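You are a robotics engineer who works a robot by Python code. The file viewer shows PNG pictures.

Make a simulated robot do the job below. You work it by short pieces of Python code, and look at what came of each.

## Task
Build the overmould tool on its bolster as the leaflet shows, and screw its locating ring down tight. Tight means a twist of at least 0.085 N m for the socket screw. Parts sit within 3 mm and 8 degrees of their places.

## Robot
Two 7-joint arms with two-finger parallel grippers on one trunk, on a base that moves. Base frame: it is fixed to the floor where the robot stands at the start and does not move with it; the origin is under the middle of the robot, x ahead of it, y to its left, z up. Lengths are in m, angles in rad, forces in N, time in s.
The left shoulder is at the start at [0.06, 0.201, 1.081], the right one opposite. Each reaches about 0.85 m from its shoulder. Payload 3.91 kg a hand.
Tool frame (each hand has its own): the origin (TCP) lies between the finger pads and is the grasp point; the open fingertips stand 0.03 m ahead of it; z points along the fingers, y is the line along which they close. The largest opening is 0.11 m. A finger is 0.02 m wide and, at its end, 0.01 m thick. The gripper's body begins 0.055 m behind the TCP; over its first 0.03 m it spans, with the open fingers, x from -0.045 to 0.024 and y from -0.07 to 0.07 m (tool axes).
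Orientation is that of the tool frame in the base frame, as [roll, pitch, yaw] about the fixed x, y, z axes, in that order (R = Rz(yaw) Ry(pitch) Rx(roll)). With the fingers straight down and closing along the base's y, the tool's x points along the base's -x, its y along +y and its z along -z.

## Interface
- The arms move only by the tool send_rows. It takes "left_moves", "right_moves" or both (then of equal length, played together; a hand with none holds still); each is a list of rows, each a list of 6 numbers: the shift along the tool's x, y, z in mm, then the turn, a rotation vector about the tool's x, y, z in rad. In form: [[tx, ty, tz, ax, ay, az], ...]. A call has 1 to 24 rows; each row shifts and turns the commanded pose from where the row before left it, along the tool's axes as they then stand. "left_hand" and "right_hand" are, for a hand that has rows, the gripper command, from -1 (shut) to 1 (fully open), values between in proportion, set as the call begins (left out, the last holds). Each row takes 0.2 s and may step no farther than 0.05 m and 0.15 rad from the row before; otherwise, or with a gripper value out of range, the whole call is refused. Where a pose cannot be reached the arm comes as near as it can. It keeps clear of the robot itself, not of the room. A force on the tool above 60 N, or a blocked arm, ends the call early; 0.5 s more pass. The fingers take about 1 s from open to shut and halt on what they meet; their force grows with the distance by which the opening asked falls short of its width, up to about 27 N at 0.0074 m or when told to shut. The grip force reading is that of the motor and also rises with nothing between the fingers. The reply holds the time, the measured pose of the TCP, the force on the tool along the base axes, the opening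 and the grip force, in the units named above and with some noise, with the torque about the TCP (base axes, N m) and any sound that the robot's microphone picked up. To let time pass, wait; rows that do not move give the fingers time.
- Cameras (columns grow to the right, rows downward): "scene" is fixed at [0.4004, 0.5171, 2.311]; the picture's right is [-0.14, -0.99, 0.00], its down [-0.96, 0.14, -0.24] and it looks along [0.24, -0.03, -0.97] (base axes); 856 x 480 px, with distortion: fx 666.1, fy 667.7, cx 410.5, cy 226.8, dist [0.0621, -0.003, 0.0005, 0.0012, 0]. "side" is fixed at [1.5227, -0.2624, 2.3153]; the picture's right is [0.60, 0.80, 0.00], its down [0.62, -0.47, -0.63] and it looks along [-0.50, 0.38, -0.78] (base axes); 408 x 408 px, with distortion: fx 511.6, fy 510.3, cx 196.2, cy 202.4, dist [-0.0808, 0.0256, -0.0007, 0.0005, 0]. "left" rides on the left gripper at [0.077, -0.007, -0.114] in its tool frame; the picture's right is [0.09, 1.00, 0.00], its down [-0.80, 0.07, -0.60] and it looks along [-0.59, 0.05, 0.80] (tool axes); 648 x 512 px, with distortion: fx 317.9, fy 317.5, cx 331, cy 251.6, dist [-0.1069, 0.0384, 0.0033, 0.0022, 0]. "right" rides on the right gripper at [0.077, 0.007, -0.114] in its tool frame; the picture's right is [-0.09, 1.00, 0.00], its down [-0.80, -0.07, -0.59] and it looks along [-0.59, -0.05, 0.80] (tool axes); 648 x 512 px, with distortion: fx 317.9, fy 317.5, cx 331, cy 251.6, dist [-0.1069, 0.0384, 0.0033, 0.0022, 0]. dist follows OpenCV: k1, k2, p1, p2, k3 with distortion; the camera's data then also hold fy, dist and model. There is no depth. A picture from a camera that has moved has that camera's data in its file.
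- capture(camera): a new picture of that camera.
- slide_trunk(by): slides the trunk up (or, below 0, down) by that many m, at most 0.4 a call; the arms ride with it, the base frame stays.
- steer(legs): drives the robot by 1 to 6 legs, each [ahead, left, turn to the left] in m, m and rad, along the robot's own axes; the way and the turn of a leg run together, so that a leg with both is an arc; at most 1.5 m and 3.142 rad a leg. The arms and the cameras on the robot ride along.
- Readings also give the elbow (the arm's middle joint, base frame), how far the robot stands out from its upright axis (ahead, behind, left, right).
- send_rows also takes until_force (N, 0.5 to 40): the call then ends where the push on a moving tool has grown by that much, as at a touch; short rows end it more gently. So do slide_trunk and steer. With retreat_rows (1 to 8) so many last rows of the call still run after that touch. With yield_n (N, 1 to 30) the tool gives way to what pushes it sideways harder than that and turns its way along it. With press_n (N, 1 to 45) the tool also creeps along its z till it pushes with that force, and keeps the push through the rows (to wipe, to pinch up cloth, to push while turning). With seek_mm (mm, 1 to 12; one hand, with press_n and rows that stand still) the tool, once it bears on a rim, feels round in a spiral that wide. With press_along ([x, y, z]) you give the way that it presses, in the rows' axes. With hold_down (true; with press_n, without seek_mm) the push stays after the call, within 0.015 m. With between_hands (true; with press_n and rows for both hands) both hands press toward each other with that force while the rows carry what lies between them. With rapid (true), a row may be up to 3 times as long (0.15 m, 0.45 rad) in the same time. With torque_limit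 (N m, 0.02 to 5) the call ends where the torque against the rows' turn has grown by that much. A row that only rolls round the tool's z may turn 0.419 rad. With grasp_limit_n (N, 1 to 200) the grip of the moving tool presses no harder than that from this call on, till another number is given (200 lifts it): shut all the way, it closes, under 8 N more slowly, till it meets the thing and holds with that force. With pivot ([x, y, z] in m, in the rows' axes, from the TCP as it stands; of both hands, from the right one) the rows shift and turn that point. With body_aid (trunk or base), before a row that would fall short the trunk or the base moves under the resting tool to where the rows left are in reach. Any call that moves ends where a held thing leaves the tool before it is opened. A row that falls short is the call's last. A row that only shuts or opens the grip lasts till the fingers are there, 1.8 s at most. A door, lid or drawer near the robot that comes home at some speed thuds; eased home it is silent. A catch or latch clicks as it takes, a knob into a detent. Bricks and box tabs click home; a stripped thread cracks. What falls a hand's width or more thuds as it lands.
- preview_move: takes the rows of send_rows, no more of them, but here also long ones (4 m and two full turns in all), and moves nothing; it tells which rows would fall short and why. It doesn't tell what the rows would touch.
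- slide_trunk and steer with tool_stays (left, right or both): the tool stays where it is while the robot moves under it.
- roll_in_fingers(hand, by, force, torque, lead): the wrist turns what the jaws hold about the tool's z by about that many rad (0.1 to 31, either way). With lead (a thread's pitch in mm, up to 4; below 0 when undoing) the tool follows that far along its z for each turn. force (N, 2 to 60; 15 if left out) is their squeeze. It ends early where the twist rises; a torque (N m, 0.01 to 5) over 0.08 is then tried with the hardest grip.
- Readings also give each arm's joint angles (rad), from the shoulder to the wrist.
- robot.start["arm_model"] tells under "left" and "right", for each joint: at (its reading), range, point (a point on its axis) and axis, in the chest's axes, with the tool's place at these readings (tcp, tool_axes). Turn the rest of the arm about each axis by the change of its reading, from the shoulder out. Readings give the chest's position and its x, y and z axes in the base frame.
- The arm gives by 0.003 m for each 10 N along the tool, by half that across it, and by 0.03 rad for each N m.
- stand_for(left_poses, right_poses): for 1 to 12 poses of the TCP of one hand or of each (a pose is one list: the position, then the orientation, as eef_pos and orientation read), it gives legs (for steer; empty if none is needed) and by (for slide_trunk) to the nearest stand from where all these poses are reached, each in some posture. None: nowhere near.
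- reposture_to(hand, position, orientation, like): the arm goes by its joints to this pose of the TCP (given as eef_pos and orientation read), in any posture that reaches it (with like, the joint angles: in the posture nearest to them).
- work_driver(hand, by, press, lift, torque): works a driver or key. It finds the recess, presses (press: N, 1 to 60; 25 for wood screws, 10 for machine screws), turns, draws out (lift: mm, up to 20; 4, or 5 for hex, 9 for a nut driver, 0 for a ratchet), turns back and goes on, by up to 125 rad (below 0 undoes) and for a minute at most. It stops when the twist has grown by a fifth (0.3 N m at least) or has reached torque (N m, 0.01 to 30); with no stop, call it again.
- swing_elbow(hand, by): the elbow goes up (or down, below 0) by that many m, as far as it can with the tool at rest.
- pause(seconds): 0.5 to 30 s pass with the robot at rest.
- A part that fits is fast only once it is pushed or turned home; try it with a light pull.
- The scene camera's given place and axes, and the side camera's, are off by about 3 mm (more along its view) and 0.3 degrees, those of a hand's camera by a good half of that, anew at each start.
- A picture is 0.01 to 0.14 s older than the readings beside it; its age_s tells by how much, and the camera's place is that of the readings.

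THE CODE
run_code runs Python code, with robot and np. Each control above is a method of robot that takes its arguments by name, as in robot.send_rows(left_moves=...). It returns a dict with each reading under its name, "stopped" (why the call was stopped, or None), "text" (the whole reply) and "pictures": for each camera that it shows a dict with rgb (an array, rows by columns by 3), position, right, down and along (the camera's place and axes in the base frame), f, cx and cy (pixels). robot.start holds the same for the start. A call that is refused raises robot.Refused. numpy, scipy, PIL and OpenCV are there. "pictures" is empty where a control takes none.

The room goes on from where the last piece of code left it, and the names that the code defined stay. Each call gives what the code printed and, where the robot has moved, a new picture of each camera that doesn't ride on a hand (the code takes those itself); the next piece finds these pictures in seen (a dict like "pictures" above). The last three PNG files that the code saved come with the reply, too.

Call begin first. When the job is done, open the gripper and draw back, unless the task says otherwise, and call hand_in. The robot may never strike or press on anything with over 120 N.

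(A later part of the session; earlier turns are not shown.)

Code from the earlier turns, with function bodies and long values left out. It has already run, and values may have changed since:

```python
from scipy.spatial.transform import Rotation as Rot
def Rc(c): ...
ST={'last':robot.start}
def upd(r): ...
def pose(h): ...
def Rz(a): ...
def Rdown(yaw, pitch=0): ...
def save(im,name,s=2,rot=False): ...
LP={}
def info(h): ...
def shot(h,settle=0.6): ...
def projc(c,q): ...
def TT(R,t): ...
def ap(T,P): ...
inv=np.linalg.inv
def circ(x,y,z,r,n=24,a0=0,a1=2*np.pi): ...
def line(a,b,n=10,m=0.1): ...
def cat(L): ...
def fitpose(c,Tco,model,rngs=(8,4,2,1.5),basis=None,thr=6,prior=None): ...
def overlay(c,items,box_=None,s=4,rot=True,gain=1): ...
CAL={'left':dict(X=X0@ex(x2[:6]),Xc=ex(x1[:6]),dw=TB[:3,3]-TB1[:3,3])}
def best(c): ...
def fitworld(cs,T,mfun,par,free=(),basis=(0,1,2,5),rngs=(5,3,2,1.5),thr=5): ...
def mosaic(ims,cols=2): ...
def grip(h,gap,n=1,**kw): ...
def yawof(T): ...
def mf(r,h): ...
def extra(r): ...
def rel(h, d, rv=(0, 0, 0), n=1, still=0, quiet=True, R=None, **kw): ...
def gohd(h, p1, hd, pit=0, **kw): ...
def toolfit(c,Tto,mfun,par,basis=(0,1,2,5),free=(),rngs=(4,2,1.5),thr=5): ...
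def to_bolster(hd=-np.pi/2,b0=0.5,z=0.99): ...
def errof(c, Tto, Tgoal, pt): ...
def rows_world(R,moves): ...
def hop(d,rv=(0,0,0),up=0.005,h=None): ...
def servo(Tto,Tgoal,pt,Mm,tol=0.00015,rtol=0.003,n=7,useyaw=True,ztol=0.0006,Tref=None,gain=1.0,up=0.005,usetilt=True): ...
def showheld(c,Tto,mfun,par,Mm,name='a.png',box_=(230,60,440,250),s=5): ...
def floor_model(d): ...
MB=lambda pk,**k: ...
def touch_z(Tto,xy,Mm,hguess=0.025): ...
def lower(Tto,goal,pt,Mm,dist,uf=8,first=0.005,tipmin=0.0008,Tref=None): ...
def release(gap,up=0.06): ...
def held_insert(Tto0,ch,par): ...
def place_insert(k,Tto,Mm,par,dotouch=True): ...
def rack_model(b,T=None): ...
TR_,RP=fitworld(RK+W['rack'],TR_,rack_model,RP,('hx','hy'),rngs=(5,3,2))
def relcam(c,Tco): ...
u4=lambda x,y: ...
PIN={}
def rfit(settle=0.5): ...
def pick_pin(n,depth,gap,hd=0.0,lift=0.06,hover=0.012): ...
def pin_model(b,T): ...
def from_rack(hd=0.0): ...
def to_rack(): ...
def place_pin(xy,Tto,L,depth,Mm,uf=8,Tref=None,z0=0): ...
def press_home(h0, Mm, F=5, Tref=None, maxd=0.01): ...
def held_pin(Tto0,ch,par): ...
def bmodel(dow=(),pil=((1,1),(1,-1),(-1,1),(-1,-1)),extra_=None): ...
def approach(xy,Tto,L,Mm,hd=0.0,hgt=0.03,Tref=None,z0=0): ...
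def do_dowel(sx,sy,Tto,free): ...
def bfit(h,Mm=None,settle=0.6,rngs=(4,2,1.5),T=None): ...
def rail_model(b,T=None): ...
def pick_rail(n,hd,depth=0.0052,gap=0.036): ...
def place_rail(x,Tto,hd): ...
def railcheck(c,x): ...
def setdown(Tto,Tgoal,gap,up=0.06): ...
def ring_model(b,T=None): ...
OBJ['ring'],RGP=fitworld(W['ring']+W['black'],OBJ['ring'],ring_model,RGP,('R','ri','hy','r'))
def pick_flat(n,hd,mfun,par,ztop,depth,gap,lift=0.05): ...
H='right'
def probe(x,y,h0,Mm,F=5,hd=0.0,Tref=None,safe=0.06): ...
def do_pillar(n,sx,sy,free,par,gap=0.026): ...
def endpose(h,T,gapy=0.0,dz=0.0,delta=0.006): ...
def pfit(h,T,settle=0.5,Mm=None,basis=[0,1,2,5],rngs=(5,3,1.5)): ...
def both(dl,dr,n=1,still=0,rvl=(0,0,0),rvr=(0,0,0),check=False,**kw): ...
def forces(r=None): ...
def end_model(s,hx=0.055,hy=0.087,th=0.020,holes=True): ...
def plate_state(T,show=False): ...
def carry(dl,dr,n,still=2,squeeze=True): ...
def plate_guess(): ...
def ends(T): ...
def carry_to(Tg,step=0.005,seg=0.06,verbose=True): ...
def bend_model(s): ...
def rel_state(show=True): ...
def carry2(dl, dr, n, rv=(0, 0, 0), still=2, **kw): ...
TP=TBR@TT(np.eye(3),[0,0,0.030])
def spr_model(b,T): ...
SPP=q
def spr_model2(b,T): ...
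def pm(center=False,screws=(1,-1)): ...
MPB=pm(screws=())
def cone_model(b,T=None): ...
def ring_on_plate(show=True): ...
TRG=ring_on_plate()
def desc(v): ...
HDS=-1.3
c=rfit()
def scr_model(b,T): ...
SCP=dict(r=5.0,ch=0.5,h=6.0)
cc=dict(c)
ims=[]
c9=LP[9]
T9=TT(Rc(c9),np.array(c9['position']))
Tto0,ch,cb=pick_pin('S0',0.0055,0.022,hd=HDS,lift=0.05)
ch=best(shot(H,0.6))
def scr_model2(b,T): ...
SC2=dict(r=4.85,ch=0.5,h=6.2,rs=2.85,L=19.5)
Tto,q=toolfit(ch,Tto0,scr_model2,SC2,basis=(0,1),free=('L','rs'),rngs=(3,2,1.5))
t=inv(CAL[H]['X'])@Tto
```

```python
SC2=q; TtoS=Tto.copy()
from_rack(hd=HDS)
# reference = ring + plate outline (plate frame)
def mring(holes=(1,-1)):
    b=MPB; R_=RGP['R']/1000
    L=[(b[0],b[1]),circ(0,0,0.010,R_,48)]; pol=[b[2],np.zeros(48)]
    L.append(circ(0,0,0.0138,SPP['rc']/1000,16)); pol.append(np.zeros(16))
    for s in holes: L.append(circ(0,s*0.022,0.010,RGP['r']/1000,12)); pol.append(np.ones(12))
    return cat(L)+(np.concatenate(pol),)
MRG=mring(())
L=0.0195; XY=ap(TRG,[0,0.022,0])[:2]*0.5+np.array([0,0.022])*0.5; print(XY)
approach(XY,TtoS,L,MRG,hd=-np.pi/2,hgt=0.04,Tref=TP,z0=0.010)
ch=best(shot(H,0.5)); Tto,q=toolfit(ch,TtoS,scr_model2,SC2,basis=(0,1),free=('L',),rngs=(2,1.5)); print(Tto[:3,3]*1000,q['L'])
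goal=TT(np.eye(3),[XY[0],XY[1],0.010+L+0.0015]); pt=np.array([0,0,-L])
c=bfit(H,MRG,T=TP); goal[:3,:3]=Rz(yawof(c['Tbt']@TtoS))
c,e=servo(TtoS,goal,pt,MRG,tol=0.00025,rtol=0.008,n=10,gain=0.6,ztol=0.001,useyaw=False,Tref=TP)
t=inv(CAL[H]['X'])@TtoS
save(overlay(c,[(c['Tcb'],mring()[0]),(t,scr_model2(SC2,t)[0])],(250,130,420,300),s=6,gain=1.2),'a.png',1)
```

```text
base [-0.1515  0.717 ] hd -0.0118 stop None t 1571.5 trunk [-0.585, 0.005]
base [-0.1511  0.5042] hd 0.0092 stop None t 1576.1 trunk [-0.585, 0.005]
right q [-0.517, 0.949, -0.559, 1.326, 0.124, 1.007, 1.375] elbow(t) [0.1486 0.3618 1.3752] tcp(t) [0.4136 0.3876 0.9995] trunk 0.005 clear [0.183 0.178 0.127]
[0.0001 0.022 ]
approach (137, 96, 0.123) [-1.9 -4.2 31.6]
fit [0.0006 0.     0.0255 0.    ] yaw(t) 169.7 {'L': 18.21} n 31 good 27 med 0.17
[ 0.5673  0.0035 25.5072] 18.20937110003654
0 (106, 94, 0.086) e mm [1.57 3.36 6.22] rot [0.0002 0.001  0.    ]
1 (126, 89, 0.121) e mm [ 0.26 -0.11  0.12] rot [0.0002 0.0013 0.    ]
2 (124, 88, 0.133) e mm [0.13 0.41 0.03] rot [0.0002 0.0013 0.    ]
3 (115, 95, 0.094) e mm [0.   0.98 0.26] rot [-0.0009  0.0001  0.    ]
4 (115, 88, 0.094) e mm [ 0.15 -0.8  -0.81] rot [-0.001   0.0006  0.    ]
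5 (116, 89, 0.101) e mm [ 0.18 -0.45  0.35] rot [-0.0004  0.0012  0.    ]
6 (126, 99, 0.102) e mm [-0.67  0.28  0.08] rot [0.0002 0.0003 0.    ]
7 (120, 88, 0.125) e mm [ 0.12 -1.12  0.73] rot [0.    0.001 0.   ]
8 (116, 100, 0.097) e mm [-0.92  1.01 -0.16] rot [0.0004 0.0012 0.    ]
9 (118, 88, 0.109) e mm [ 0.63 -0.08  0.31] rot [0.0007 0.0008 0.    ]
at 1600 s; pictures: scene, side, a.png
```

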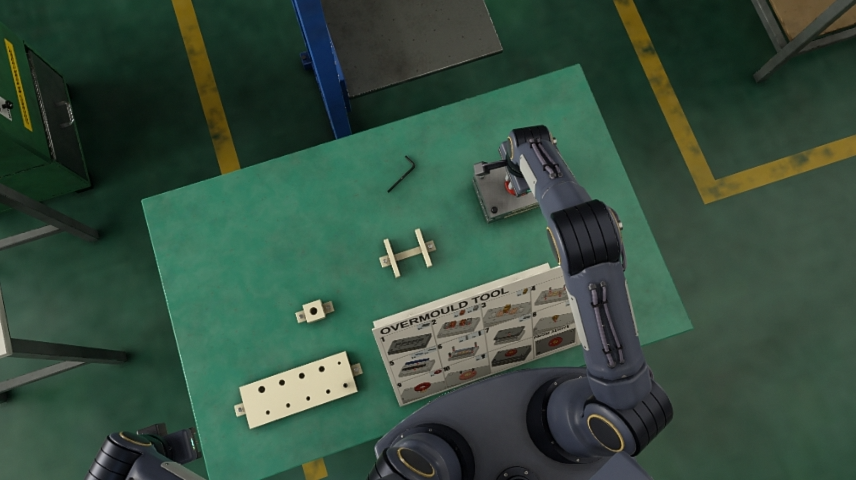

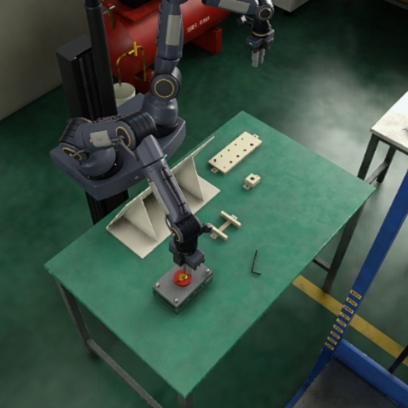

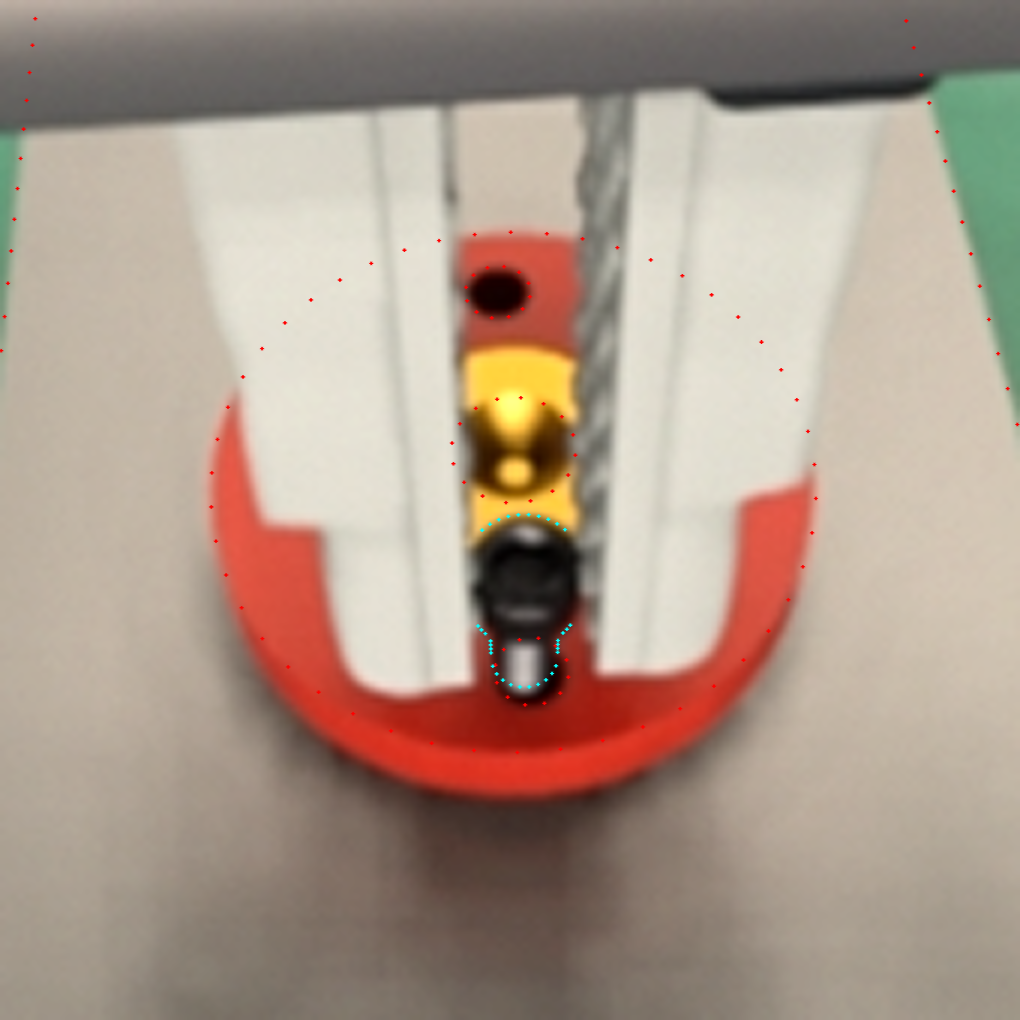

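```python
print(mf(ST['last'],H))
c,e=servo(TtoS,goal,pt,MRG,tol=0.0003,rtol=0.008,n=12,gain=0.5,ztol=0.001,useyaw=False,Tref=TP,up=0.003)
print(mf(ST['last'],H))
if np.abs(e[:2]).max()<0.0004:
    r=rel(H,[0,0,-0.005],n=10,until_force=3,yield_n=1.5)
    c=bfit(H,MRG,T=TP); e,er=errof(c,TtoS,goal,pt); print('first',mf(ST['last'],H),(e*1000).round(2),'top',ap(c['Tbt']@TtoS,[0,0,0])*1000,r['stopped'])
t=inv(CAL[H]['X'])@TtoS
save(overlay(c,[(c['Tcb'],mring()[0]),(t,scr_model2(SC2,t)[0])],(290,150,380,250),s=9,gain=1.2),'a.png',1)
```

```text
[ 0.11 -0.08 -0.26]
0 (118, 84, 0.091) e mm [ 0.62 -0.88  0.33] rot [0.0007 0.0008 0.    ]
1 (121, 105, 0.1) e mm [-0.56  0.93 -0.4 ] rot [-0.0002  0.0003  0.    ]
2 (120, 95, 0.103) e mm [ 0.32  0.16 -0.02] rot [0.0001 0.0003 0.    ]
3 (119, 85, 0.105) e mm [-0.25 -0.98 -0.42] rot [0.0001 0.0003 0.    ]
4 (121, 101, 0.104) e mm [-0.19  1.03 -0.26] rot [0.0006 0.0012 0.    ]
5 (131, 100, 0.103) e mm [-0.06  0.21 -0.16] rot [-0.      0.0007  0.    ]
[-0.2  -0.04 -0.02]
first [ 0.15 -0.06  0.05] [-0.33 -0.22 -4.58] top [-0.2647 21.8057 26.4163] None
at 1614 s; pictures: scene, side, a.png
```

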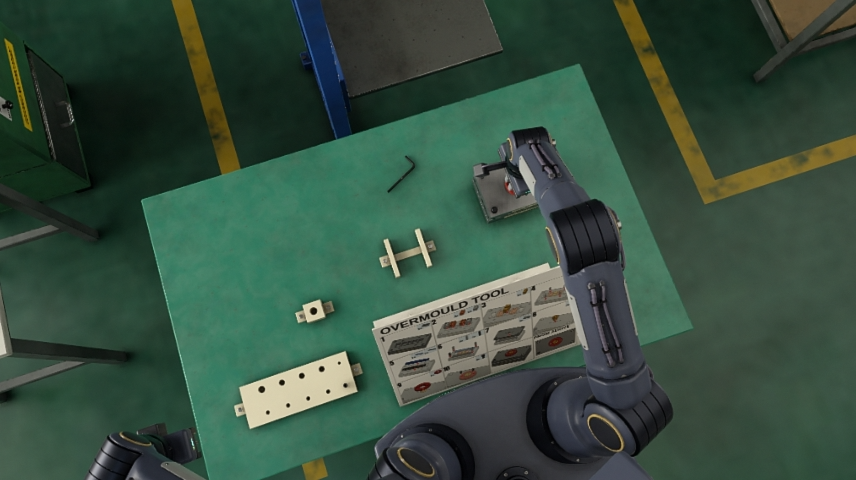

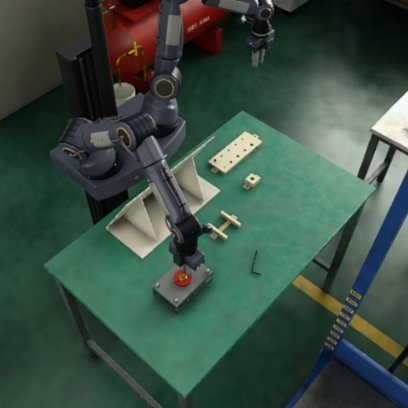

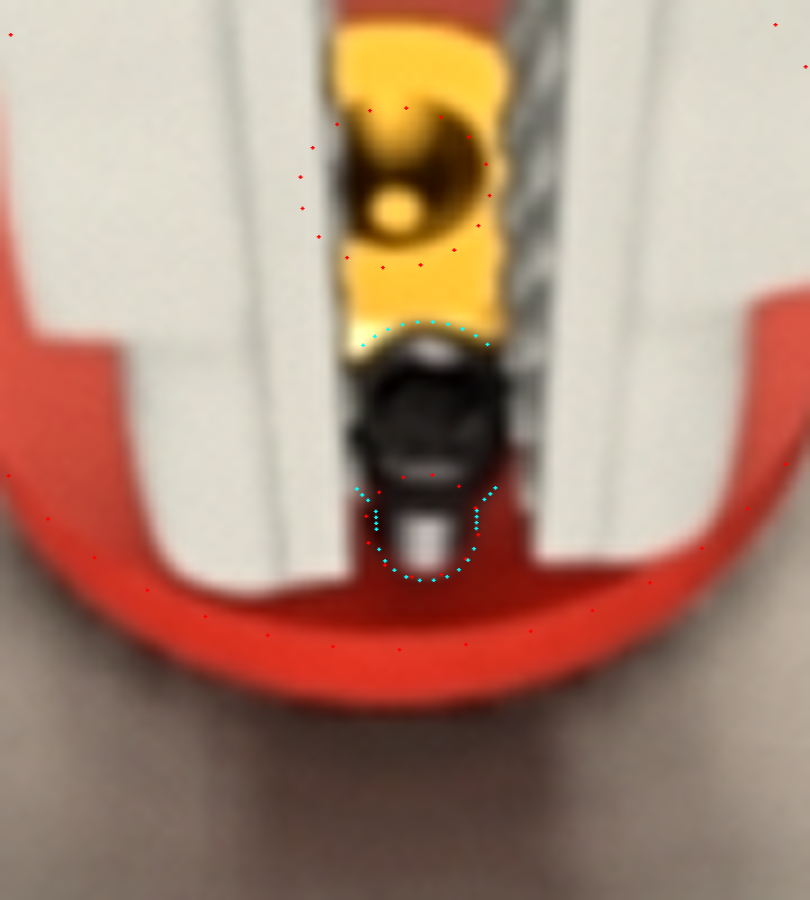

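```python
def hidden(P,c,gap):
    # points (camera frame) hidden by the fingers or the gripper body, roughly
    X=CAL[c['h']]['X']; Pt=ap(X,P); o=X[:3,3]; hid=np.zeros(len(P),bool)
    for s in np.linspace(0.3,1,120):
        Q=o+(Pt-o)*s; th=np.where(Q[:,2]>0.010,0.0115,0.017)
        hid|=(np.abs(Q[:,0])<0.0115)&(np.abs(Q[:,1])>gap/2-0.0012)&(np.abs(Q[:,1])<gap/2+th)&(Q[:,2]<0.031)
        hid|=(Q[:,2]<-0.05)&(Q[:,0]<0.027)&(np.abs(Q[:,1])<0.075)
    return hid
def top_model(Tcb,c,gap):
    o=inv(Tcb)[:3,3]; a=np.arctan2(o[1],o[0]); R_=0.030; hx,hy=0.055,0.087
    L=[circ(0,0,0.010,R_,72),circ(0,0,0,R_,24,a-0.9,a+0.9),circ(0,0,0.0138,SPP['rc']/1000,16)]
    for s in (1,-1):
        if s*o[0]<hx-0.005: L.append(line((s*hx,-hy,0),(s*hx,hy,0),40,0.03))
        if s*o[1]<hy-0.005: L.append(line((-hx,s*hy,0),(hx,s*hy,0),24,0.03))
    P,Tn=cat(L); k=~hidden(ap(Tcb,P),c,gap); return P[k],Tn[k],np.zeros(k.sum())
def tfit(settle=0.5,c=None):
    gap=ST['last'][H+'_gripper_opening'] if H+'_gripper_opening' in ST['last'] else None
    c=c or best(shot(H,settle)); T=inv(c['T'])@TP
    Mm=top_model(T,c,GAP()); T,st=fitpose(c,T,Mm,rngs=(4,2.5),basis=[0,1,2,5])
    Mm=top_model(T,c,GAP()); c['Tcb'],c['st']=fitpose(c,T,Mm,rngs=(2,1.5),basis=[0,1,2,5]); c['M']=Mm
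    c['Tbt']=inv(c['Tcb'])@inv(CAL[H]['X']); return c
print([k for k in ST['last'] if k.startswith('right')])
```

```text
['right_eef_pos', 'right_orientation', 'right_force', 'right_mean force', 'right_ft_torque', 'right_finger_gap', 'right_grasp_force', 'right_joint angles', 'right_elbow']
at 1614 s; pictures: none, as the robot has not moved
```

```python
GAP=lambda: ST['last'][H+'_finger_gap']
for i in range(3):
    c=tfit(); print(c['st'],'screw top',(ap(c['Tbt']@TtoS,[0,0,0])*1000).round(2),'tip z',round(c['Tbt'][2,3]*1000-30,2))
t=inv(CAL[H]['X'])@TtoS
save(overlay(c,[(c['Tcb'],c['M'][0]),(t,scr_model2(SC2,t)[0])],(170,0,500,300),s=3.3,gain=1.2),'a.png',1)
```

```text
(98, 97, 0.069) screw top [-0.26 22.85 26.5 ] tip z 22.0
(99, 98, 0.062) screw top [-0.27 22.83 26.46] tip z 21.97
(99, 98, 0.071) screw top [-0.27 22.82 26.47] tip z 21.97
at 1616 s; pictures: scene, side, a.png
```

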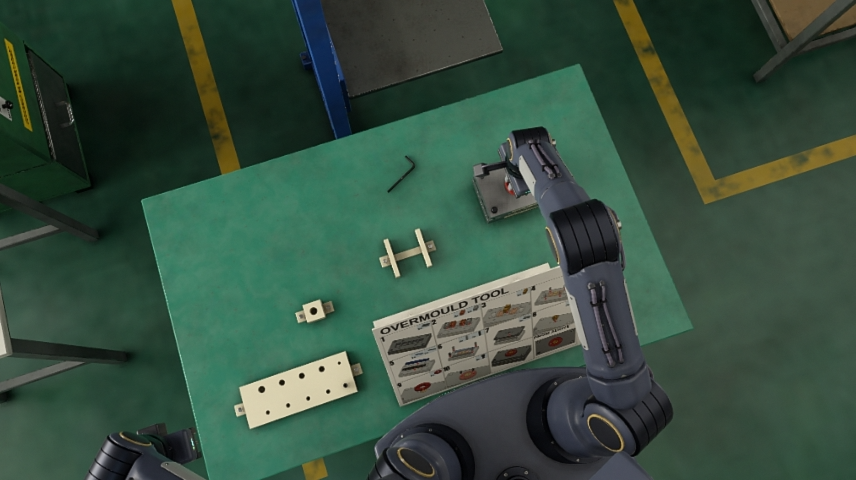

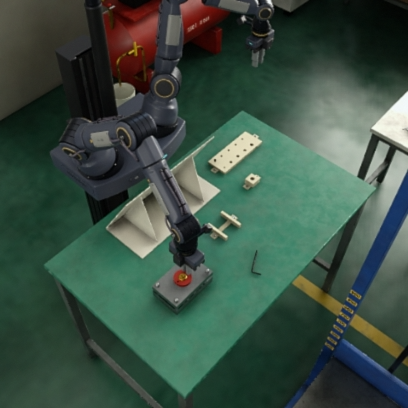

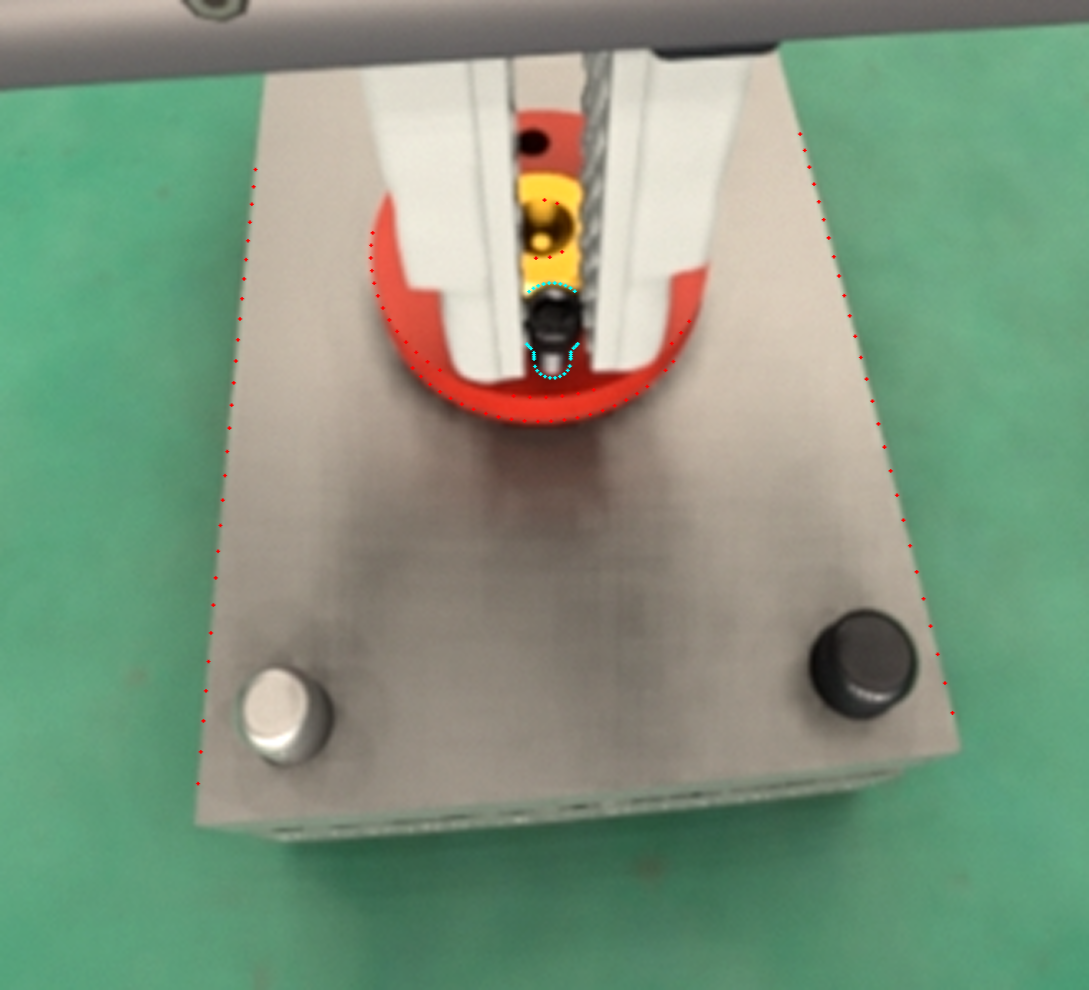

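```python
def sstate(Tto,tag=''):
    c=tfit(); top=ap(c['Tbt']@Tto,[0,0,0]); print(tag,c['st'],'screw top',(top*1000).round(2),'tip z',round(c['Tbt'][2,3]*1000-30,2),'F',(TP[:3,:3].T@mf(ST['last'],H)).round(2),'Tz',ST['last'][H+'_ft_torque'][2]); return c,top
r=rel(H,TP[:3,:3]@[0.0002,-0.0006,-0.002],n=5,until_force=3); c,top=sstate(TtoS)
d=np.r_[(XY-top[:2])*0.6,-0.002]
r=rel(H,TP[:3,:3]@d,n=5,until_force=3); c,top=sstate(TtoS)
if not r['stopped']:
    d=np.r_[(XY-top[:2])*0.6,-(top[2]-0.0185)]
    r=rel(H,TP[:3,:3]@d,n=10,until_force=2.5); c,top=sstate(TtoS)
t=inv(CAL[H]['X'])@TtoS
save(overlay(c,[(c['Tcb'],c['M'][0]),(t,scr_model2(SC2,t)[0])],(280,130,390,250),s=8,gain=1.2),'a.png',1)
```

```text
(99, 97, 0.077) screw top [-0.09 22.36 23.85] tip z 19.35 F [ 0.3  -0.06 -0.08] Tz 0.02
 (90, 88, 0.061) screw top [-0.2  22.68 22.19] tip z 17.69 F [ 0.11 -0.39  0.31] Tz -0.02
  >> stopped in row 5 (right hand): the force on the tool changed by as much as was asked; the commanded pose now lies on the row's line, as far along as the tool got
 (92, 90, 0.061) screw top [ 0.21 22.04 20.2 ] tip z 15.71 F [ 1.43 -0.16  0.3 ] Tz 0.01
at 1621 s; pictures: scene, side, a.png
```

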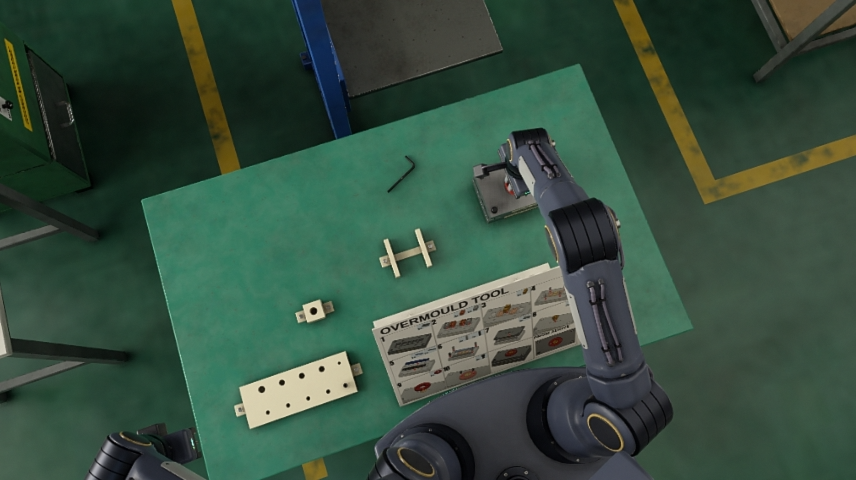

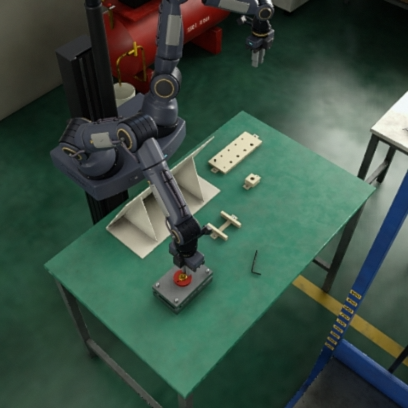

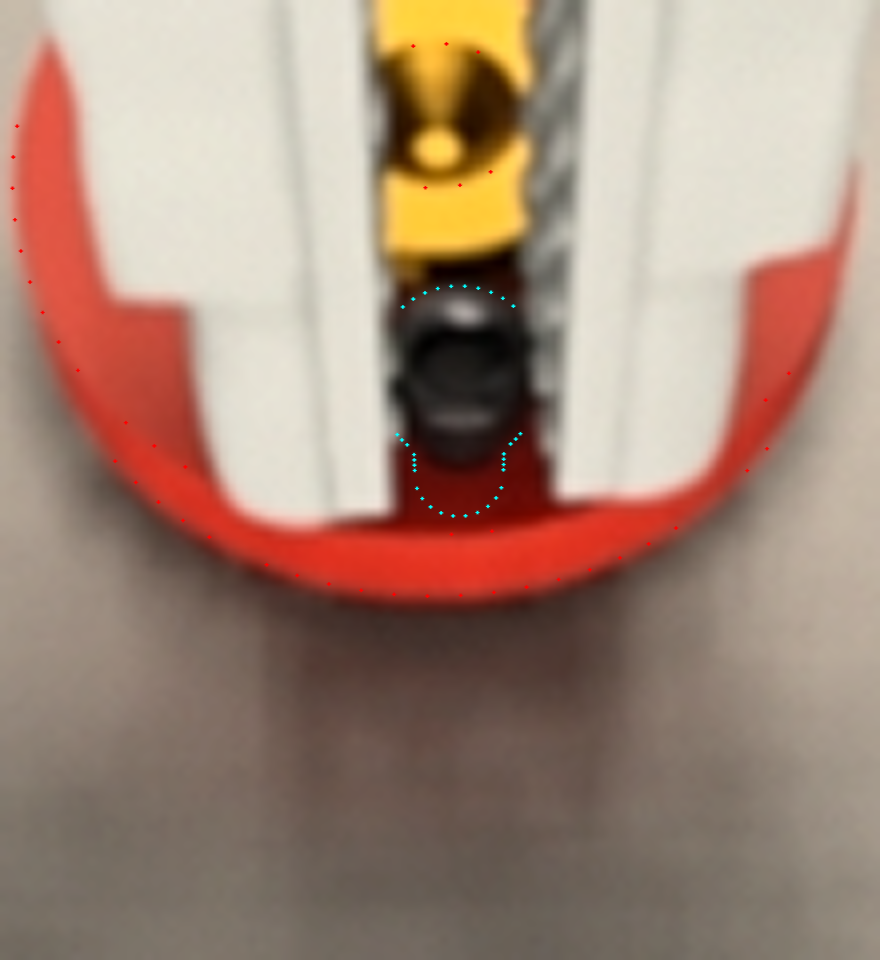

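```python
r=rel(H,TP[:3,:3]@[0.0003,0,-0.0012],n=4,still=3); c,top=sstate(TtoS,'pressed')
r=upd(robot.send_rows(right_moves=[[0,0,0.02,0,0,0.12]]*9+[[0]*6]*3,pivot=[float(TtoS[0,3]),0,0.03],torque_limit=0.1)); extra(r); c,top=sstate(TtoS,'turned'); info(H)
t=inv(CAL[H]['X'])@TtoS
save(overlay(c,[(c['Tcb'],c['M'][0]),(t,scr_model2(SC2,t)[0])],(250,100,420,270),s=6,gain=1.2),'a.png',1)
```

```text
pressed (90, 88, 0.057) screw top [ 0.22 22.04 20.2 ] tip z 15.7 F [ 1.86 -0.27  1.89] Tz -0.03
turned (108, 102, 0.109) screw top [ 0.28 21.92 20.41] tip z 15.91 F [-1.86  0.85  3.31] Tz 0.02
right q [-0.41, 1.126, -0.82, 1.398, 0.508, 0.841, 2.281] elbow(t) [0.1894 0.3658 1.3211] tcp(t) [0.4092 0.2829 0.9054] trunk 0.005 clear [0.148 0.125 0.169]
at 1627 s; pictures: scene, side, a.png
```

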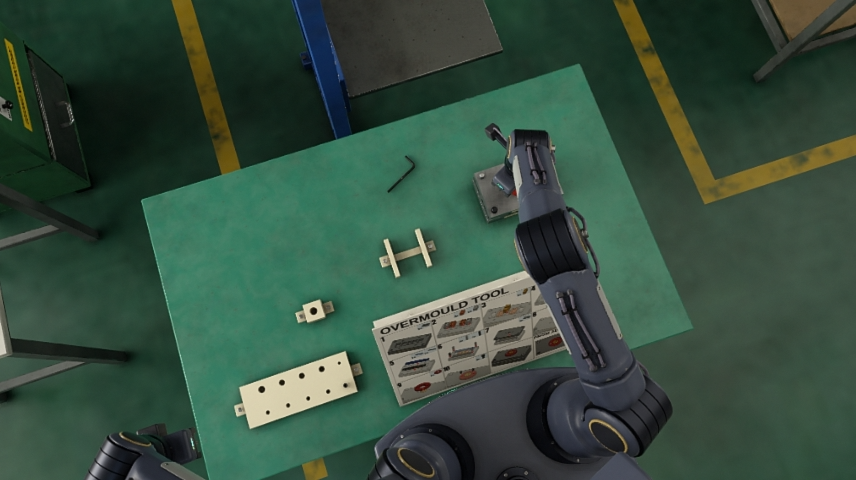

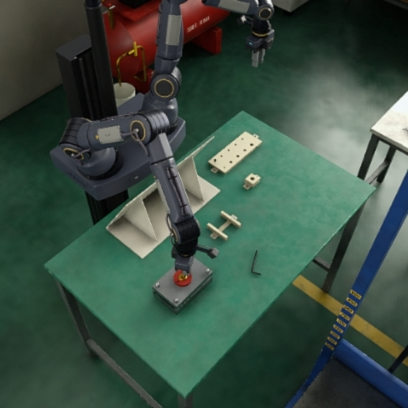

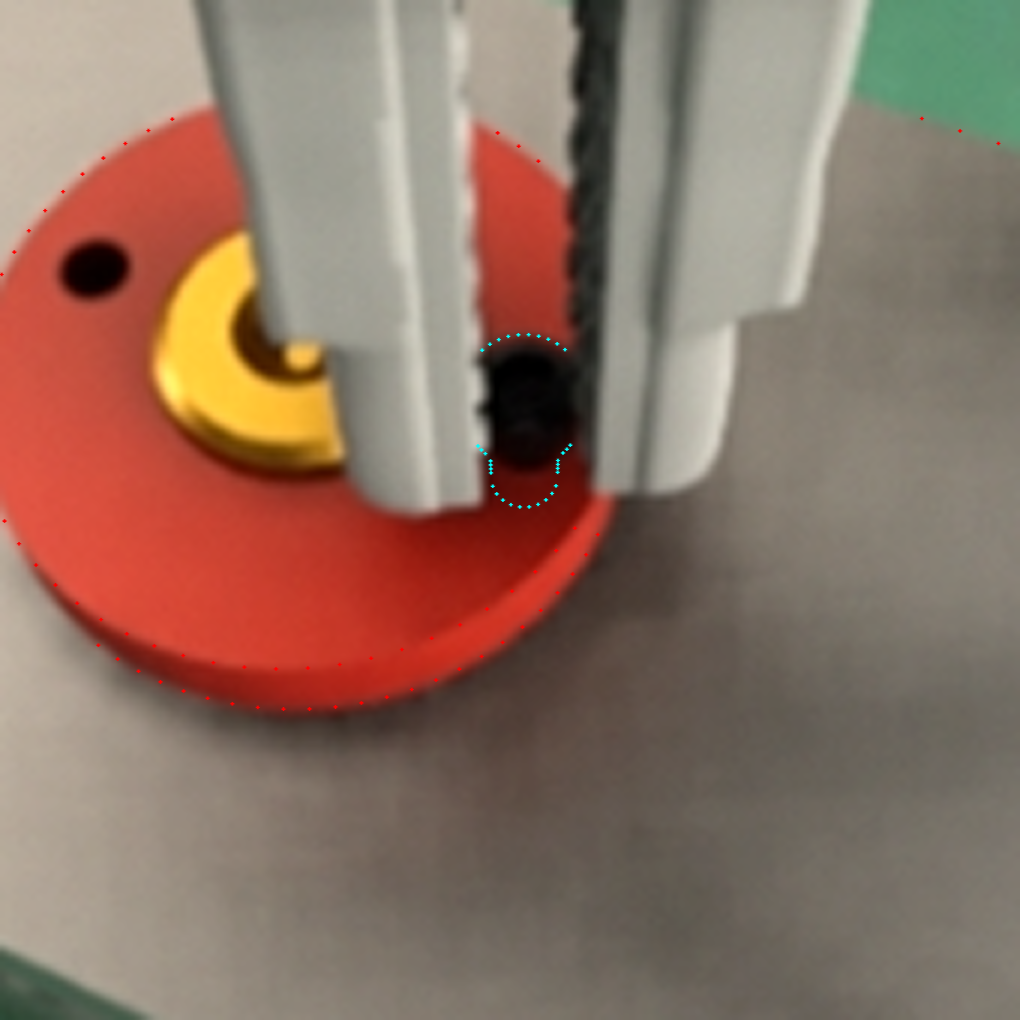

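```python
def tool_to(xy,tip,hd,n=None,tol=0.0003,it=6,off=0.0):
    # TCP axis to xy (+off along tool x) in the plate frame, fingertips at height tip, heading hd (plate frame)
    for i in range(it):
        c=tfit(0.4); T=c['Tbt']; h0=np.arctan2(-T[1,0],-T[0,0]); Rg=Rdown(hd)
        g=np.r_[xy,tip+0.03]+Rg[:,0]*off; e=g-T[:3,3]; rv=Rot.from_matrix(Rg@T[:3,:3].T).as_rotvec()
        if np.abs(e).max()<tol and np.abs(rv).max()<0.012 or i==it-1: break
        k=1 if np.abs(e).max()>0.002 or i==0 else 0.7
        rel(H,TP[:3,:3]@e*k,TP[:3,:3]@rv,n=max(2,int(np.ceil(np.linalg.norm(rv)/0.12)),int(np.ceil(np.linalg.norm(e)/0.004))))
    print('at',c['st'],(-e*1000).round(2),rv.round(3),i); return c
def head_z(xy,c=None,show=True,z0=0.018):
    c=c or tfit(); cc=dict(c); cc['T']=inv(c['Tcb'])
    T1,q=fitworld([cc],TT(np.eye(3),[xy[0],xy[1],z0]),scr_model,dict(r=4.85,ch=0.5,h=6.2),(),basis=(2,),rngs=(3,2,1.5))
    if show:
        t=c['Tcb']@T1; x,y=projc(c,t[:3,3][None])[0].astype(int); save(overlay(c,[(c['Tcb'],c['M'][0]),(t,scr_model(q,t)[0])],(x-55,y-45,x+55,y+55),s=8,gain=1.3),'a.png',1)
    return T1[2,3]
r=grip(H,0.019); r=rel(H,[0,0,0.001],n=1)
XYL=np.array([0.0002,0.022])
c=tool_to(XYL,0.0165,-1.2); c=tool_to(XYL,0.0158,0.0); info(H)
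print(head_z(XYL,c,z0=0.020))
```

```text
right t 1627.3 pos [0.8092, 0.2355, 0.9048] ori [3.141, 0.003, 0.67] F [-0.4, -0.4, 0.5] T [-0.02, 0.03, 0.02] gap 0.0189 gf 0.1  
Traceback (most recent call last):
  File "code132", line 18, in <module>
    c=tool_to(XYL,0.0165,-1.2); c=tool_to(XYL,0.0158,0.0); info(H)
  File "code132", line 4, in tool_to
    c=tfit(0.4); T=c['Tbt']; h0=np.arctan2(-T[1,0],-T[0,0]); Rg=Rdown(hd)
  File "code128", line 18, in tfit
    c=c or best(shot(H,settle)); T=inv(c['T'])@TP
                ~~~~^^^^^^^^^^
  File "code17", line 3, in shot
    if settle: upd(robot.pause(seconds=settle))
                   ~~~~~~~~~~~^^^^^^^^^^^^^^^^
Refused: 0.4 is not a number from 0.5 to 30
at 1628 s; pictures: scene, side
```

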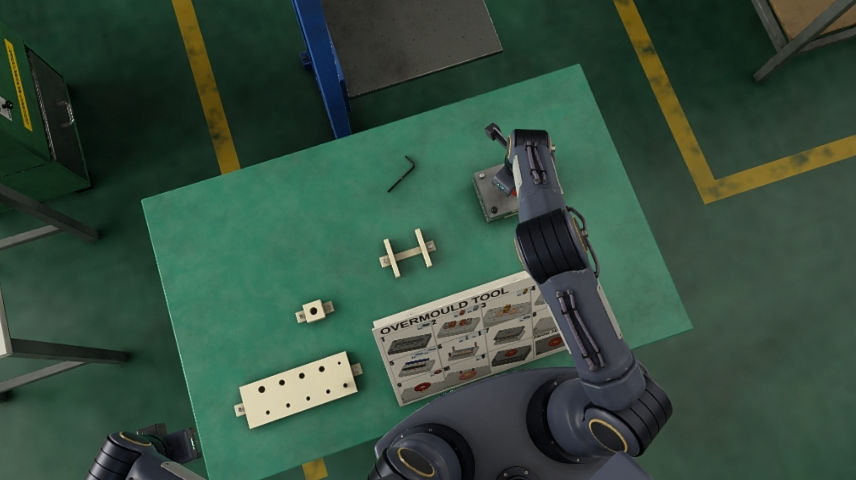

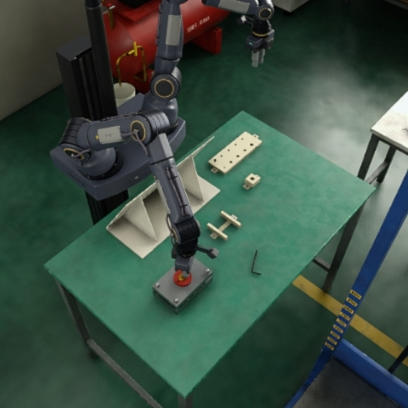

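```python
def relw(d,rv=(0,0,0),n=2,still=0,**kw):
    rows=rows_world(pose(H)[1],[(np.array(d,float)/n,np.array(rv,float)/n)]*n)+[[0]*6]*still
    r=upd(robot.send_rows(right_moves=rows,**kw)); extra(r); return r
def tool_to(xy,tip,hd,tol=0.0003,it=6,off=0.0,quiet=False):
    for i in range(it):
        c=tfit(0.5); T=c['Tbt']; Rg=Rdown(hd)
        g=np.r_[xy,tip+0.03]+Rg[:,0]*off; e=g-T[:3,3]; rv=Rot.from_matrix(Rg@T[:3,:3].T).as_rotvec()
        if np.abs(e).max()<tol and np.abs(rv).max()<0.012 or i==it-1: break
        k=1 if np.abs(e).max()>0.002 or i==0 else 0.7
        relw(TP[:3,:3]@e*k,TP[:3,:3]@rv,n=max(2,int(np.ceil(np.linalg.norm(rv)/0.12)),int(np.ceil(np.linalg.norm(e)/0.004))))
    if not quiet: print('at',c['st'],(-e*1000).round(2),rv.round(3),i)
    return c
XYL=np.array([0.0002,0.022])
c=tool_to(XYL,0.0170,-1.2,it=2); c=tool_to(XYL,0.0158,0.0); info(H)
print(head_z(XYL,c,z0=0.020))
```

```text
at (92, 88, 0.067) [-0.62 -0.92  0.23] [-0.01   0.001 -0.005] 1
at (125, 120, 0.065) [-0.12  0.03 -0.2 ] [-0.003 -0.004 -0.   ] 3
right q [-0.077, 0.962, -0.22, 1.391, -0.232, 0.798, 0.11] elbow(t) [0.1851 0.2558 1.327 ] tcp(t) [0.41   0.2839 0.9052] trunk 0.005 clear [0.153 0.129 0.113]
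fit [0.0002 0.022  0.0193 0.    ] yaw(t) -10.3 {} n 24 good 22 med 0.1
0.019302206684024974
at 1637 s; pictures: scene, side, a.png
```

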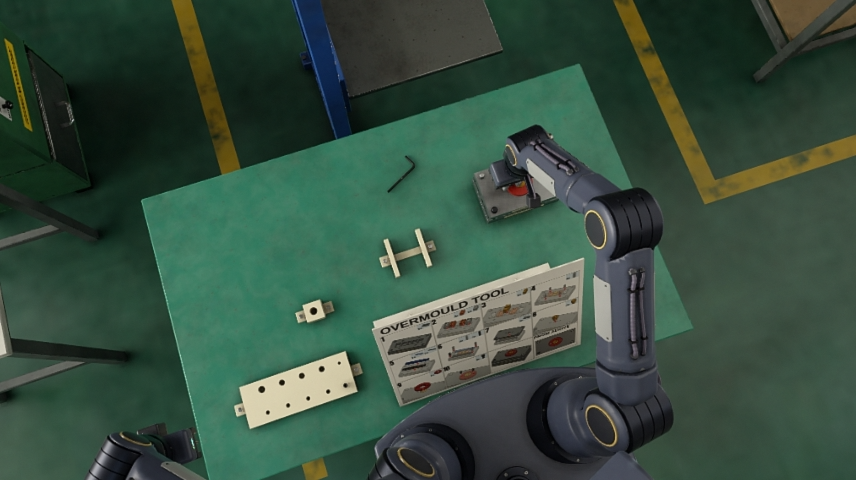

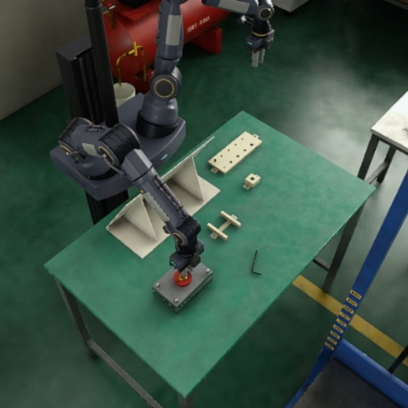

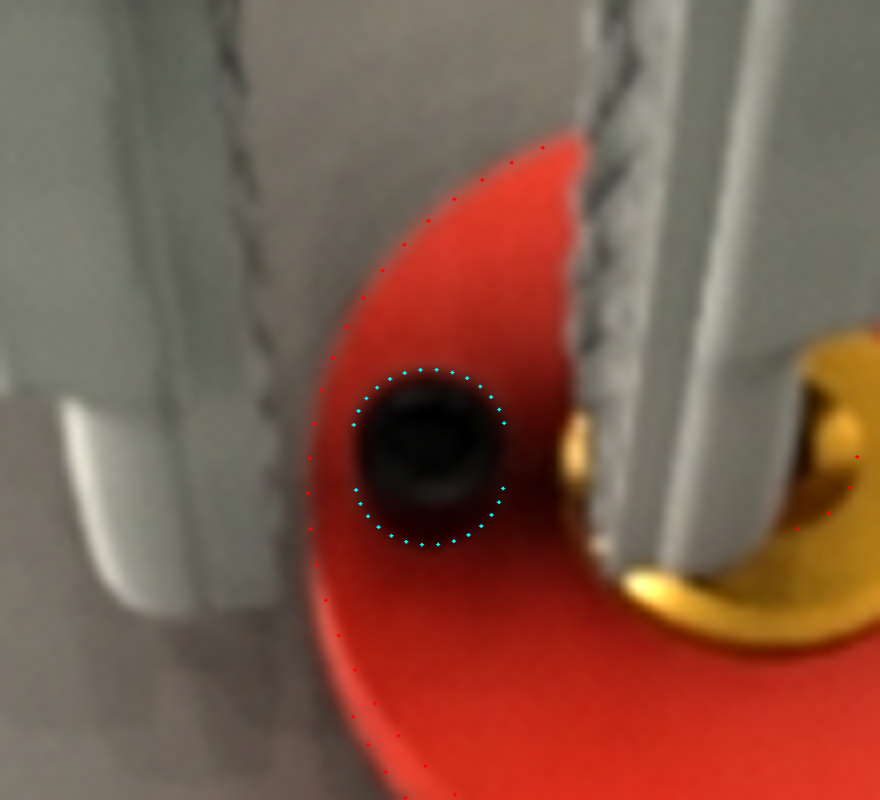

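```python
r=upd(robot.roll_in_fingers(hand='right',by=6.28,force=15,torque=0.06,lead=1.0)); print(r['text']); info(H)
c=tfit(); print(c['st'],(c['Tbt'][:3,3]*1000-[0,0,30]).round(2),np.arctan2(-c['Tbt'][1,0],-c['Tbt'][0,0]))
print(head_z(XYL,c,z0=0.0185))
```

```text
t: 1654.9
left_eef_pos: [0.3593, 0.9058, 1.1672]
left_orientation: [-3.138, 0.003, -2.95]
left_force: [0.1, 0.5, 0.1]
left_mean force: [0.06, 0.1, 0.09]
left_ft_torque: [0.0, 0.01, 0.01]
left_finger_gap: 0.022
left_grasp_force: 0.1
left_joint angles: [0.661, -0.094, -0.213, 1.693, -0.246, 1.274, -0.827]
left_elbow: [0.2003, 0.6512, 1.4649]
right_eef_pos: [0.8092, 0.2386, 0.9058]
right_orientation: [3.136, 0.009, 0.179]
right_force: [0.2, -0.1, 0.8]
right_mean force: [0.36, -0.96, -0.41]
right_ft_torque: [0.02, 0.01, -0.02]
right_finger_gap: 0.0167
right_grasp_force: 0.1
right_joint angles: [-0.457, 1.18, -0.918, 1.388, 0.625, 0.888, 2.709]
right_elbow: [0.5771, 0.3001, 1.3097]
trunk travel left (down, up): [-0.585, 0.005]
robot x, y, heading: [0.2177, 0.3543, 0.189]
stands out: [0.663, 0.287, 0.577, 0.294]
chest position: [0.2208, 0.3524, 1.1413]
chest axes: [[0.9833, 0.1819, -0.0017], [-0.1819, 0.9833, -0.0008], [0.0015, 0.0011, 1.0]]
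fingers rolled: 6.283
strokes: 3
right q [-0.457, 1.18, -0.918, 1.388, 0.625, 0.888, 2.709] elbow(t) [0.1929 0.3868 1.3097] tcp(t) [0.4102 0.2848 0.9058] trunk 0.005 clear [0.142 0.123 0.172]
(130, 122, 0.135) [ 0.58 23.27 15.67] 3.1361391901434237
fit [0.0002 0.022  0.0192 0.    ] yaw(t) -10.3 {} n 24 good 24 med 0.09
0.01916968516746023
at 1655 s; pictures: scene, side, a.png
```

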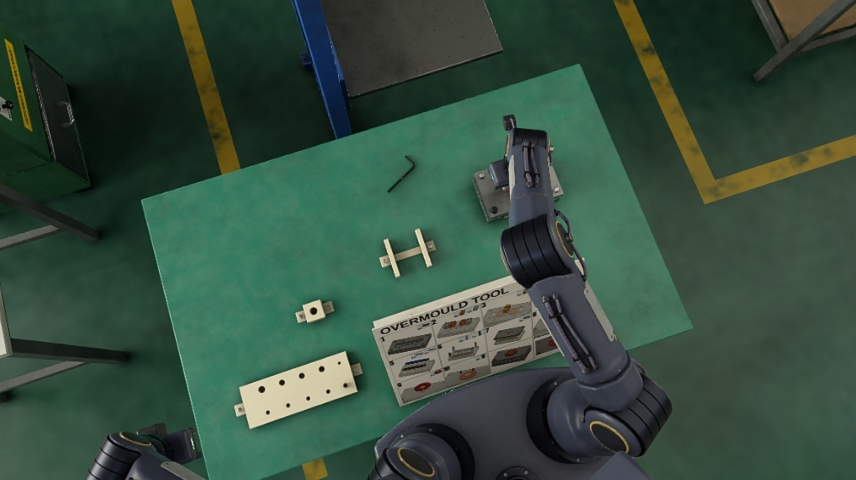

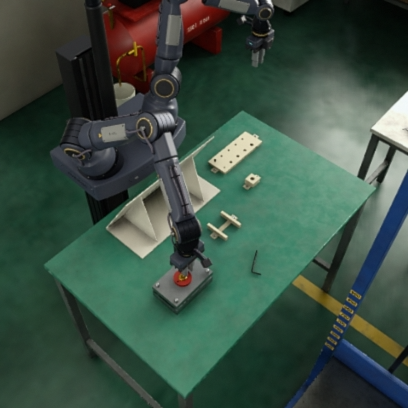

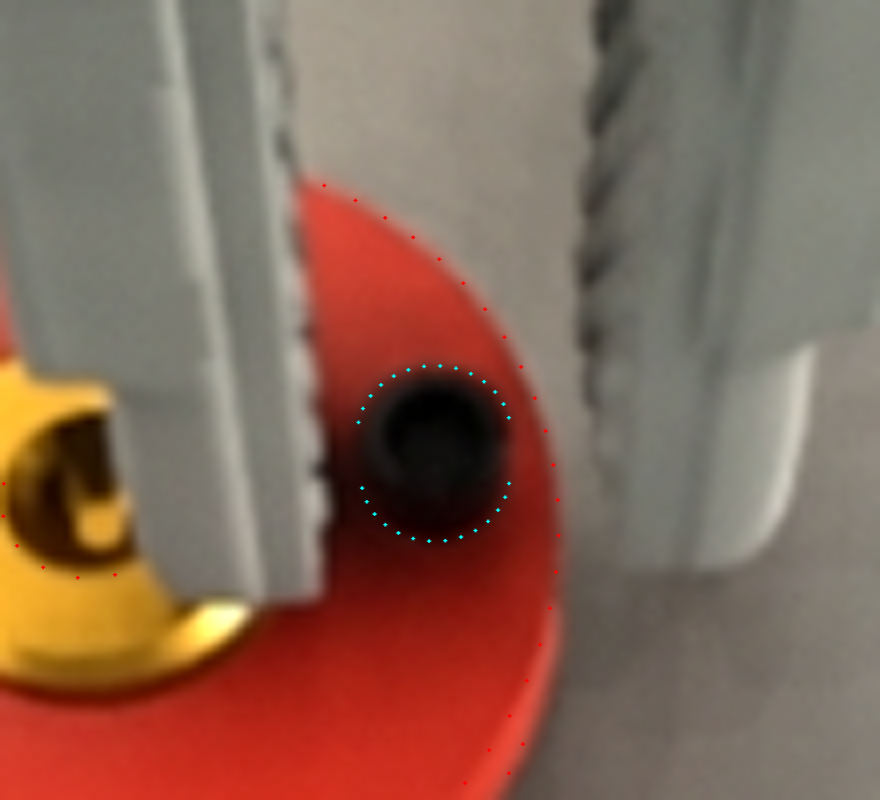

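```python
r=rel(H,[0,0,0.002],n=1)
c=tool_to(XYL,0.0175,-1.55,it=2); c=tool_to(XYL,0.0158,0.0); info(H)
print(head_z(XYL,c,z0=0.0185))
```

```text
at (82, 80, 0.081) [-0.11  1.04 -0.8 ] [-0.002  0.006 -0.007] 1
at (121, 118, 0.084) [-0.05  0.01  0.  ] [ 0.002  0.003 -0.005] 4
right q [-0.079, 0.96, -0.218, 1.398, -0.244, 0.787, 0.115] elbow(t) [0.1852 0.2554 1.3306] tcp(t) [0.4094 0.2824 0.9052] trunk 0.005 clear [0.154 0.128 0.112]
fit [0.0002 0.022  0.0183 0.    ] yaw(t) -10.3 {} n 25 good 24 med 0.18
0.018329481172562057
at 1668 s; pictures: scene, side, a.png
```

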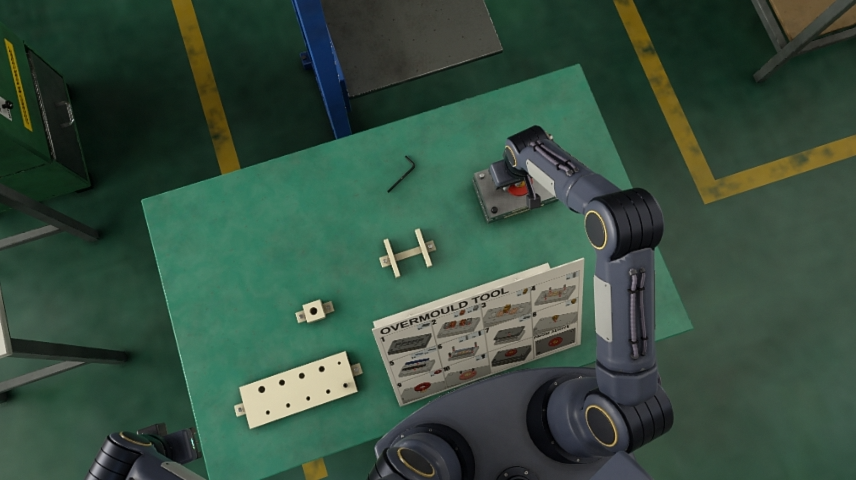

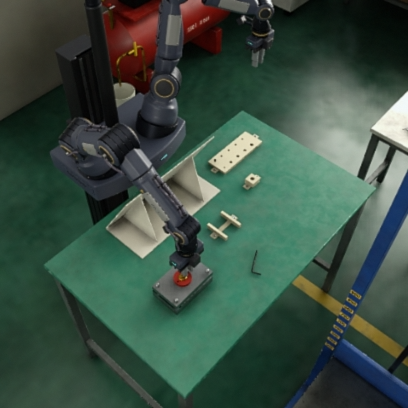

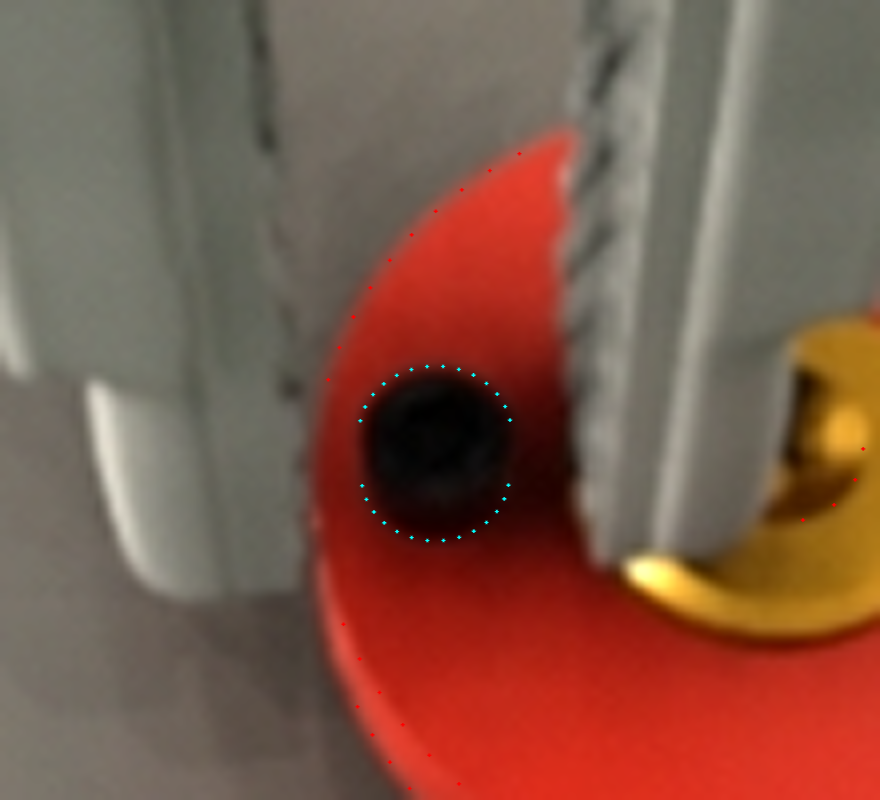

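```python
c=tool_to(XYL,0.0150,0.0)
r=upd(robot.roll_in_fingers(hand='right',by=9.0,force=15,torque=0.06,lead=0.2)); extra(r); info(H)
c=tfit(); print(c['st'],(c['Tbt'][:3,3]*1000-[0,0,30]).round(2),np.arctan2(-c['Tbt'][1,0],-c['Tbt'][0,0]))
r=rel(H,[0,0,0.002],n=1)
c=tool_to(XYL,0.0175,-1.55,it=2); c=tool_to(XYL,0.0158,0.0); info(H)
print(head_z(XYL,c,z0=0.017))
```

```text
at (118, 114, 0.085) [-0.17 -0.25  0.23] [-0.002 -0.005  0.003] 1
  >> fingers rolled: 9.006 | strokes: 4
right q [-0.41, 1.131, -0.826, 1.398, 0.522, 0.843, 2.342] elbow(t) [0.1921 0.368  1.3155] tcp(t) [0.4089 0.2819 0.9046] trunk 0.005 clear [0.146 0.125 0.17 ]
(113, 108, 0.082) [-0.4  21.89 14.2 ] -2.7280155265618324
at (87, 84, 0.073) [-0.54  0.51 -0.36] [ 0.002 -0.003  0.004] 1
at (121, 115, 0.074) [-0.21  0.34 -0.23] [0.002 0.    0.   ] 5
right q [-0.079, 0.96, -0.22, 1.396, -0.241, 0.791, 0.119] elbow(t) [0.1895 0.2563 1.3305] tcp(t) [0.4094 0.2848 0.9052] trunk 0.005 clear [0.154 0.128 0.112]
fit [0.0002 0.022  0.017  0.    ] yaw(t) -10.3 {} n 25 good 25 med 0.19
0.017024999354944097
at 1710 s; pictures: scene, side, a.png
```

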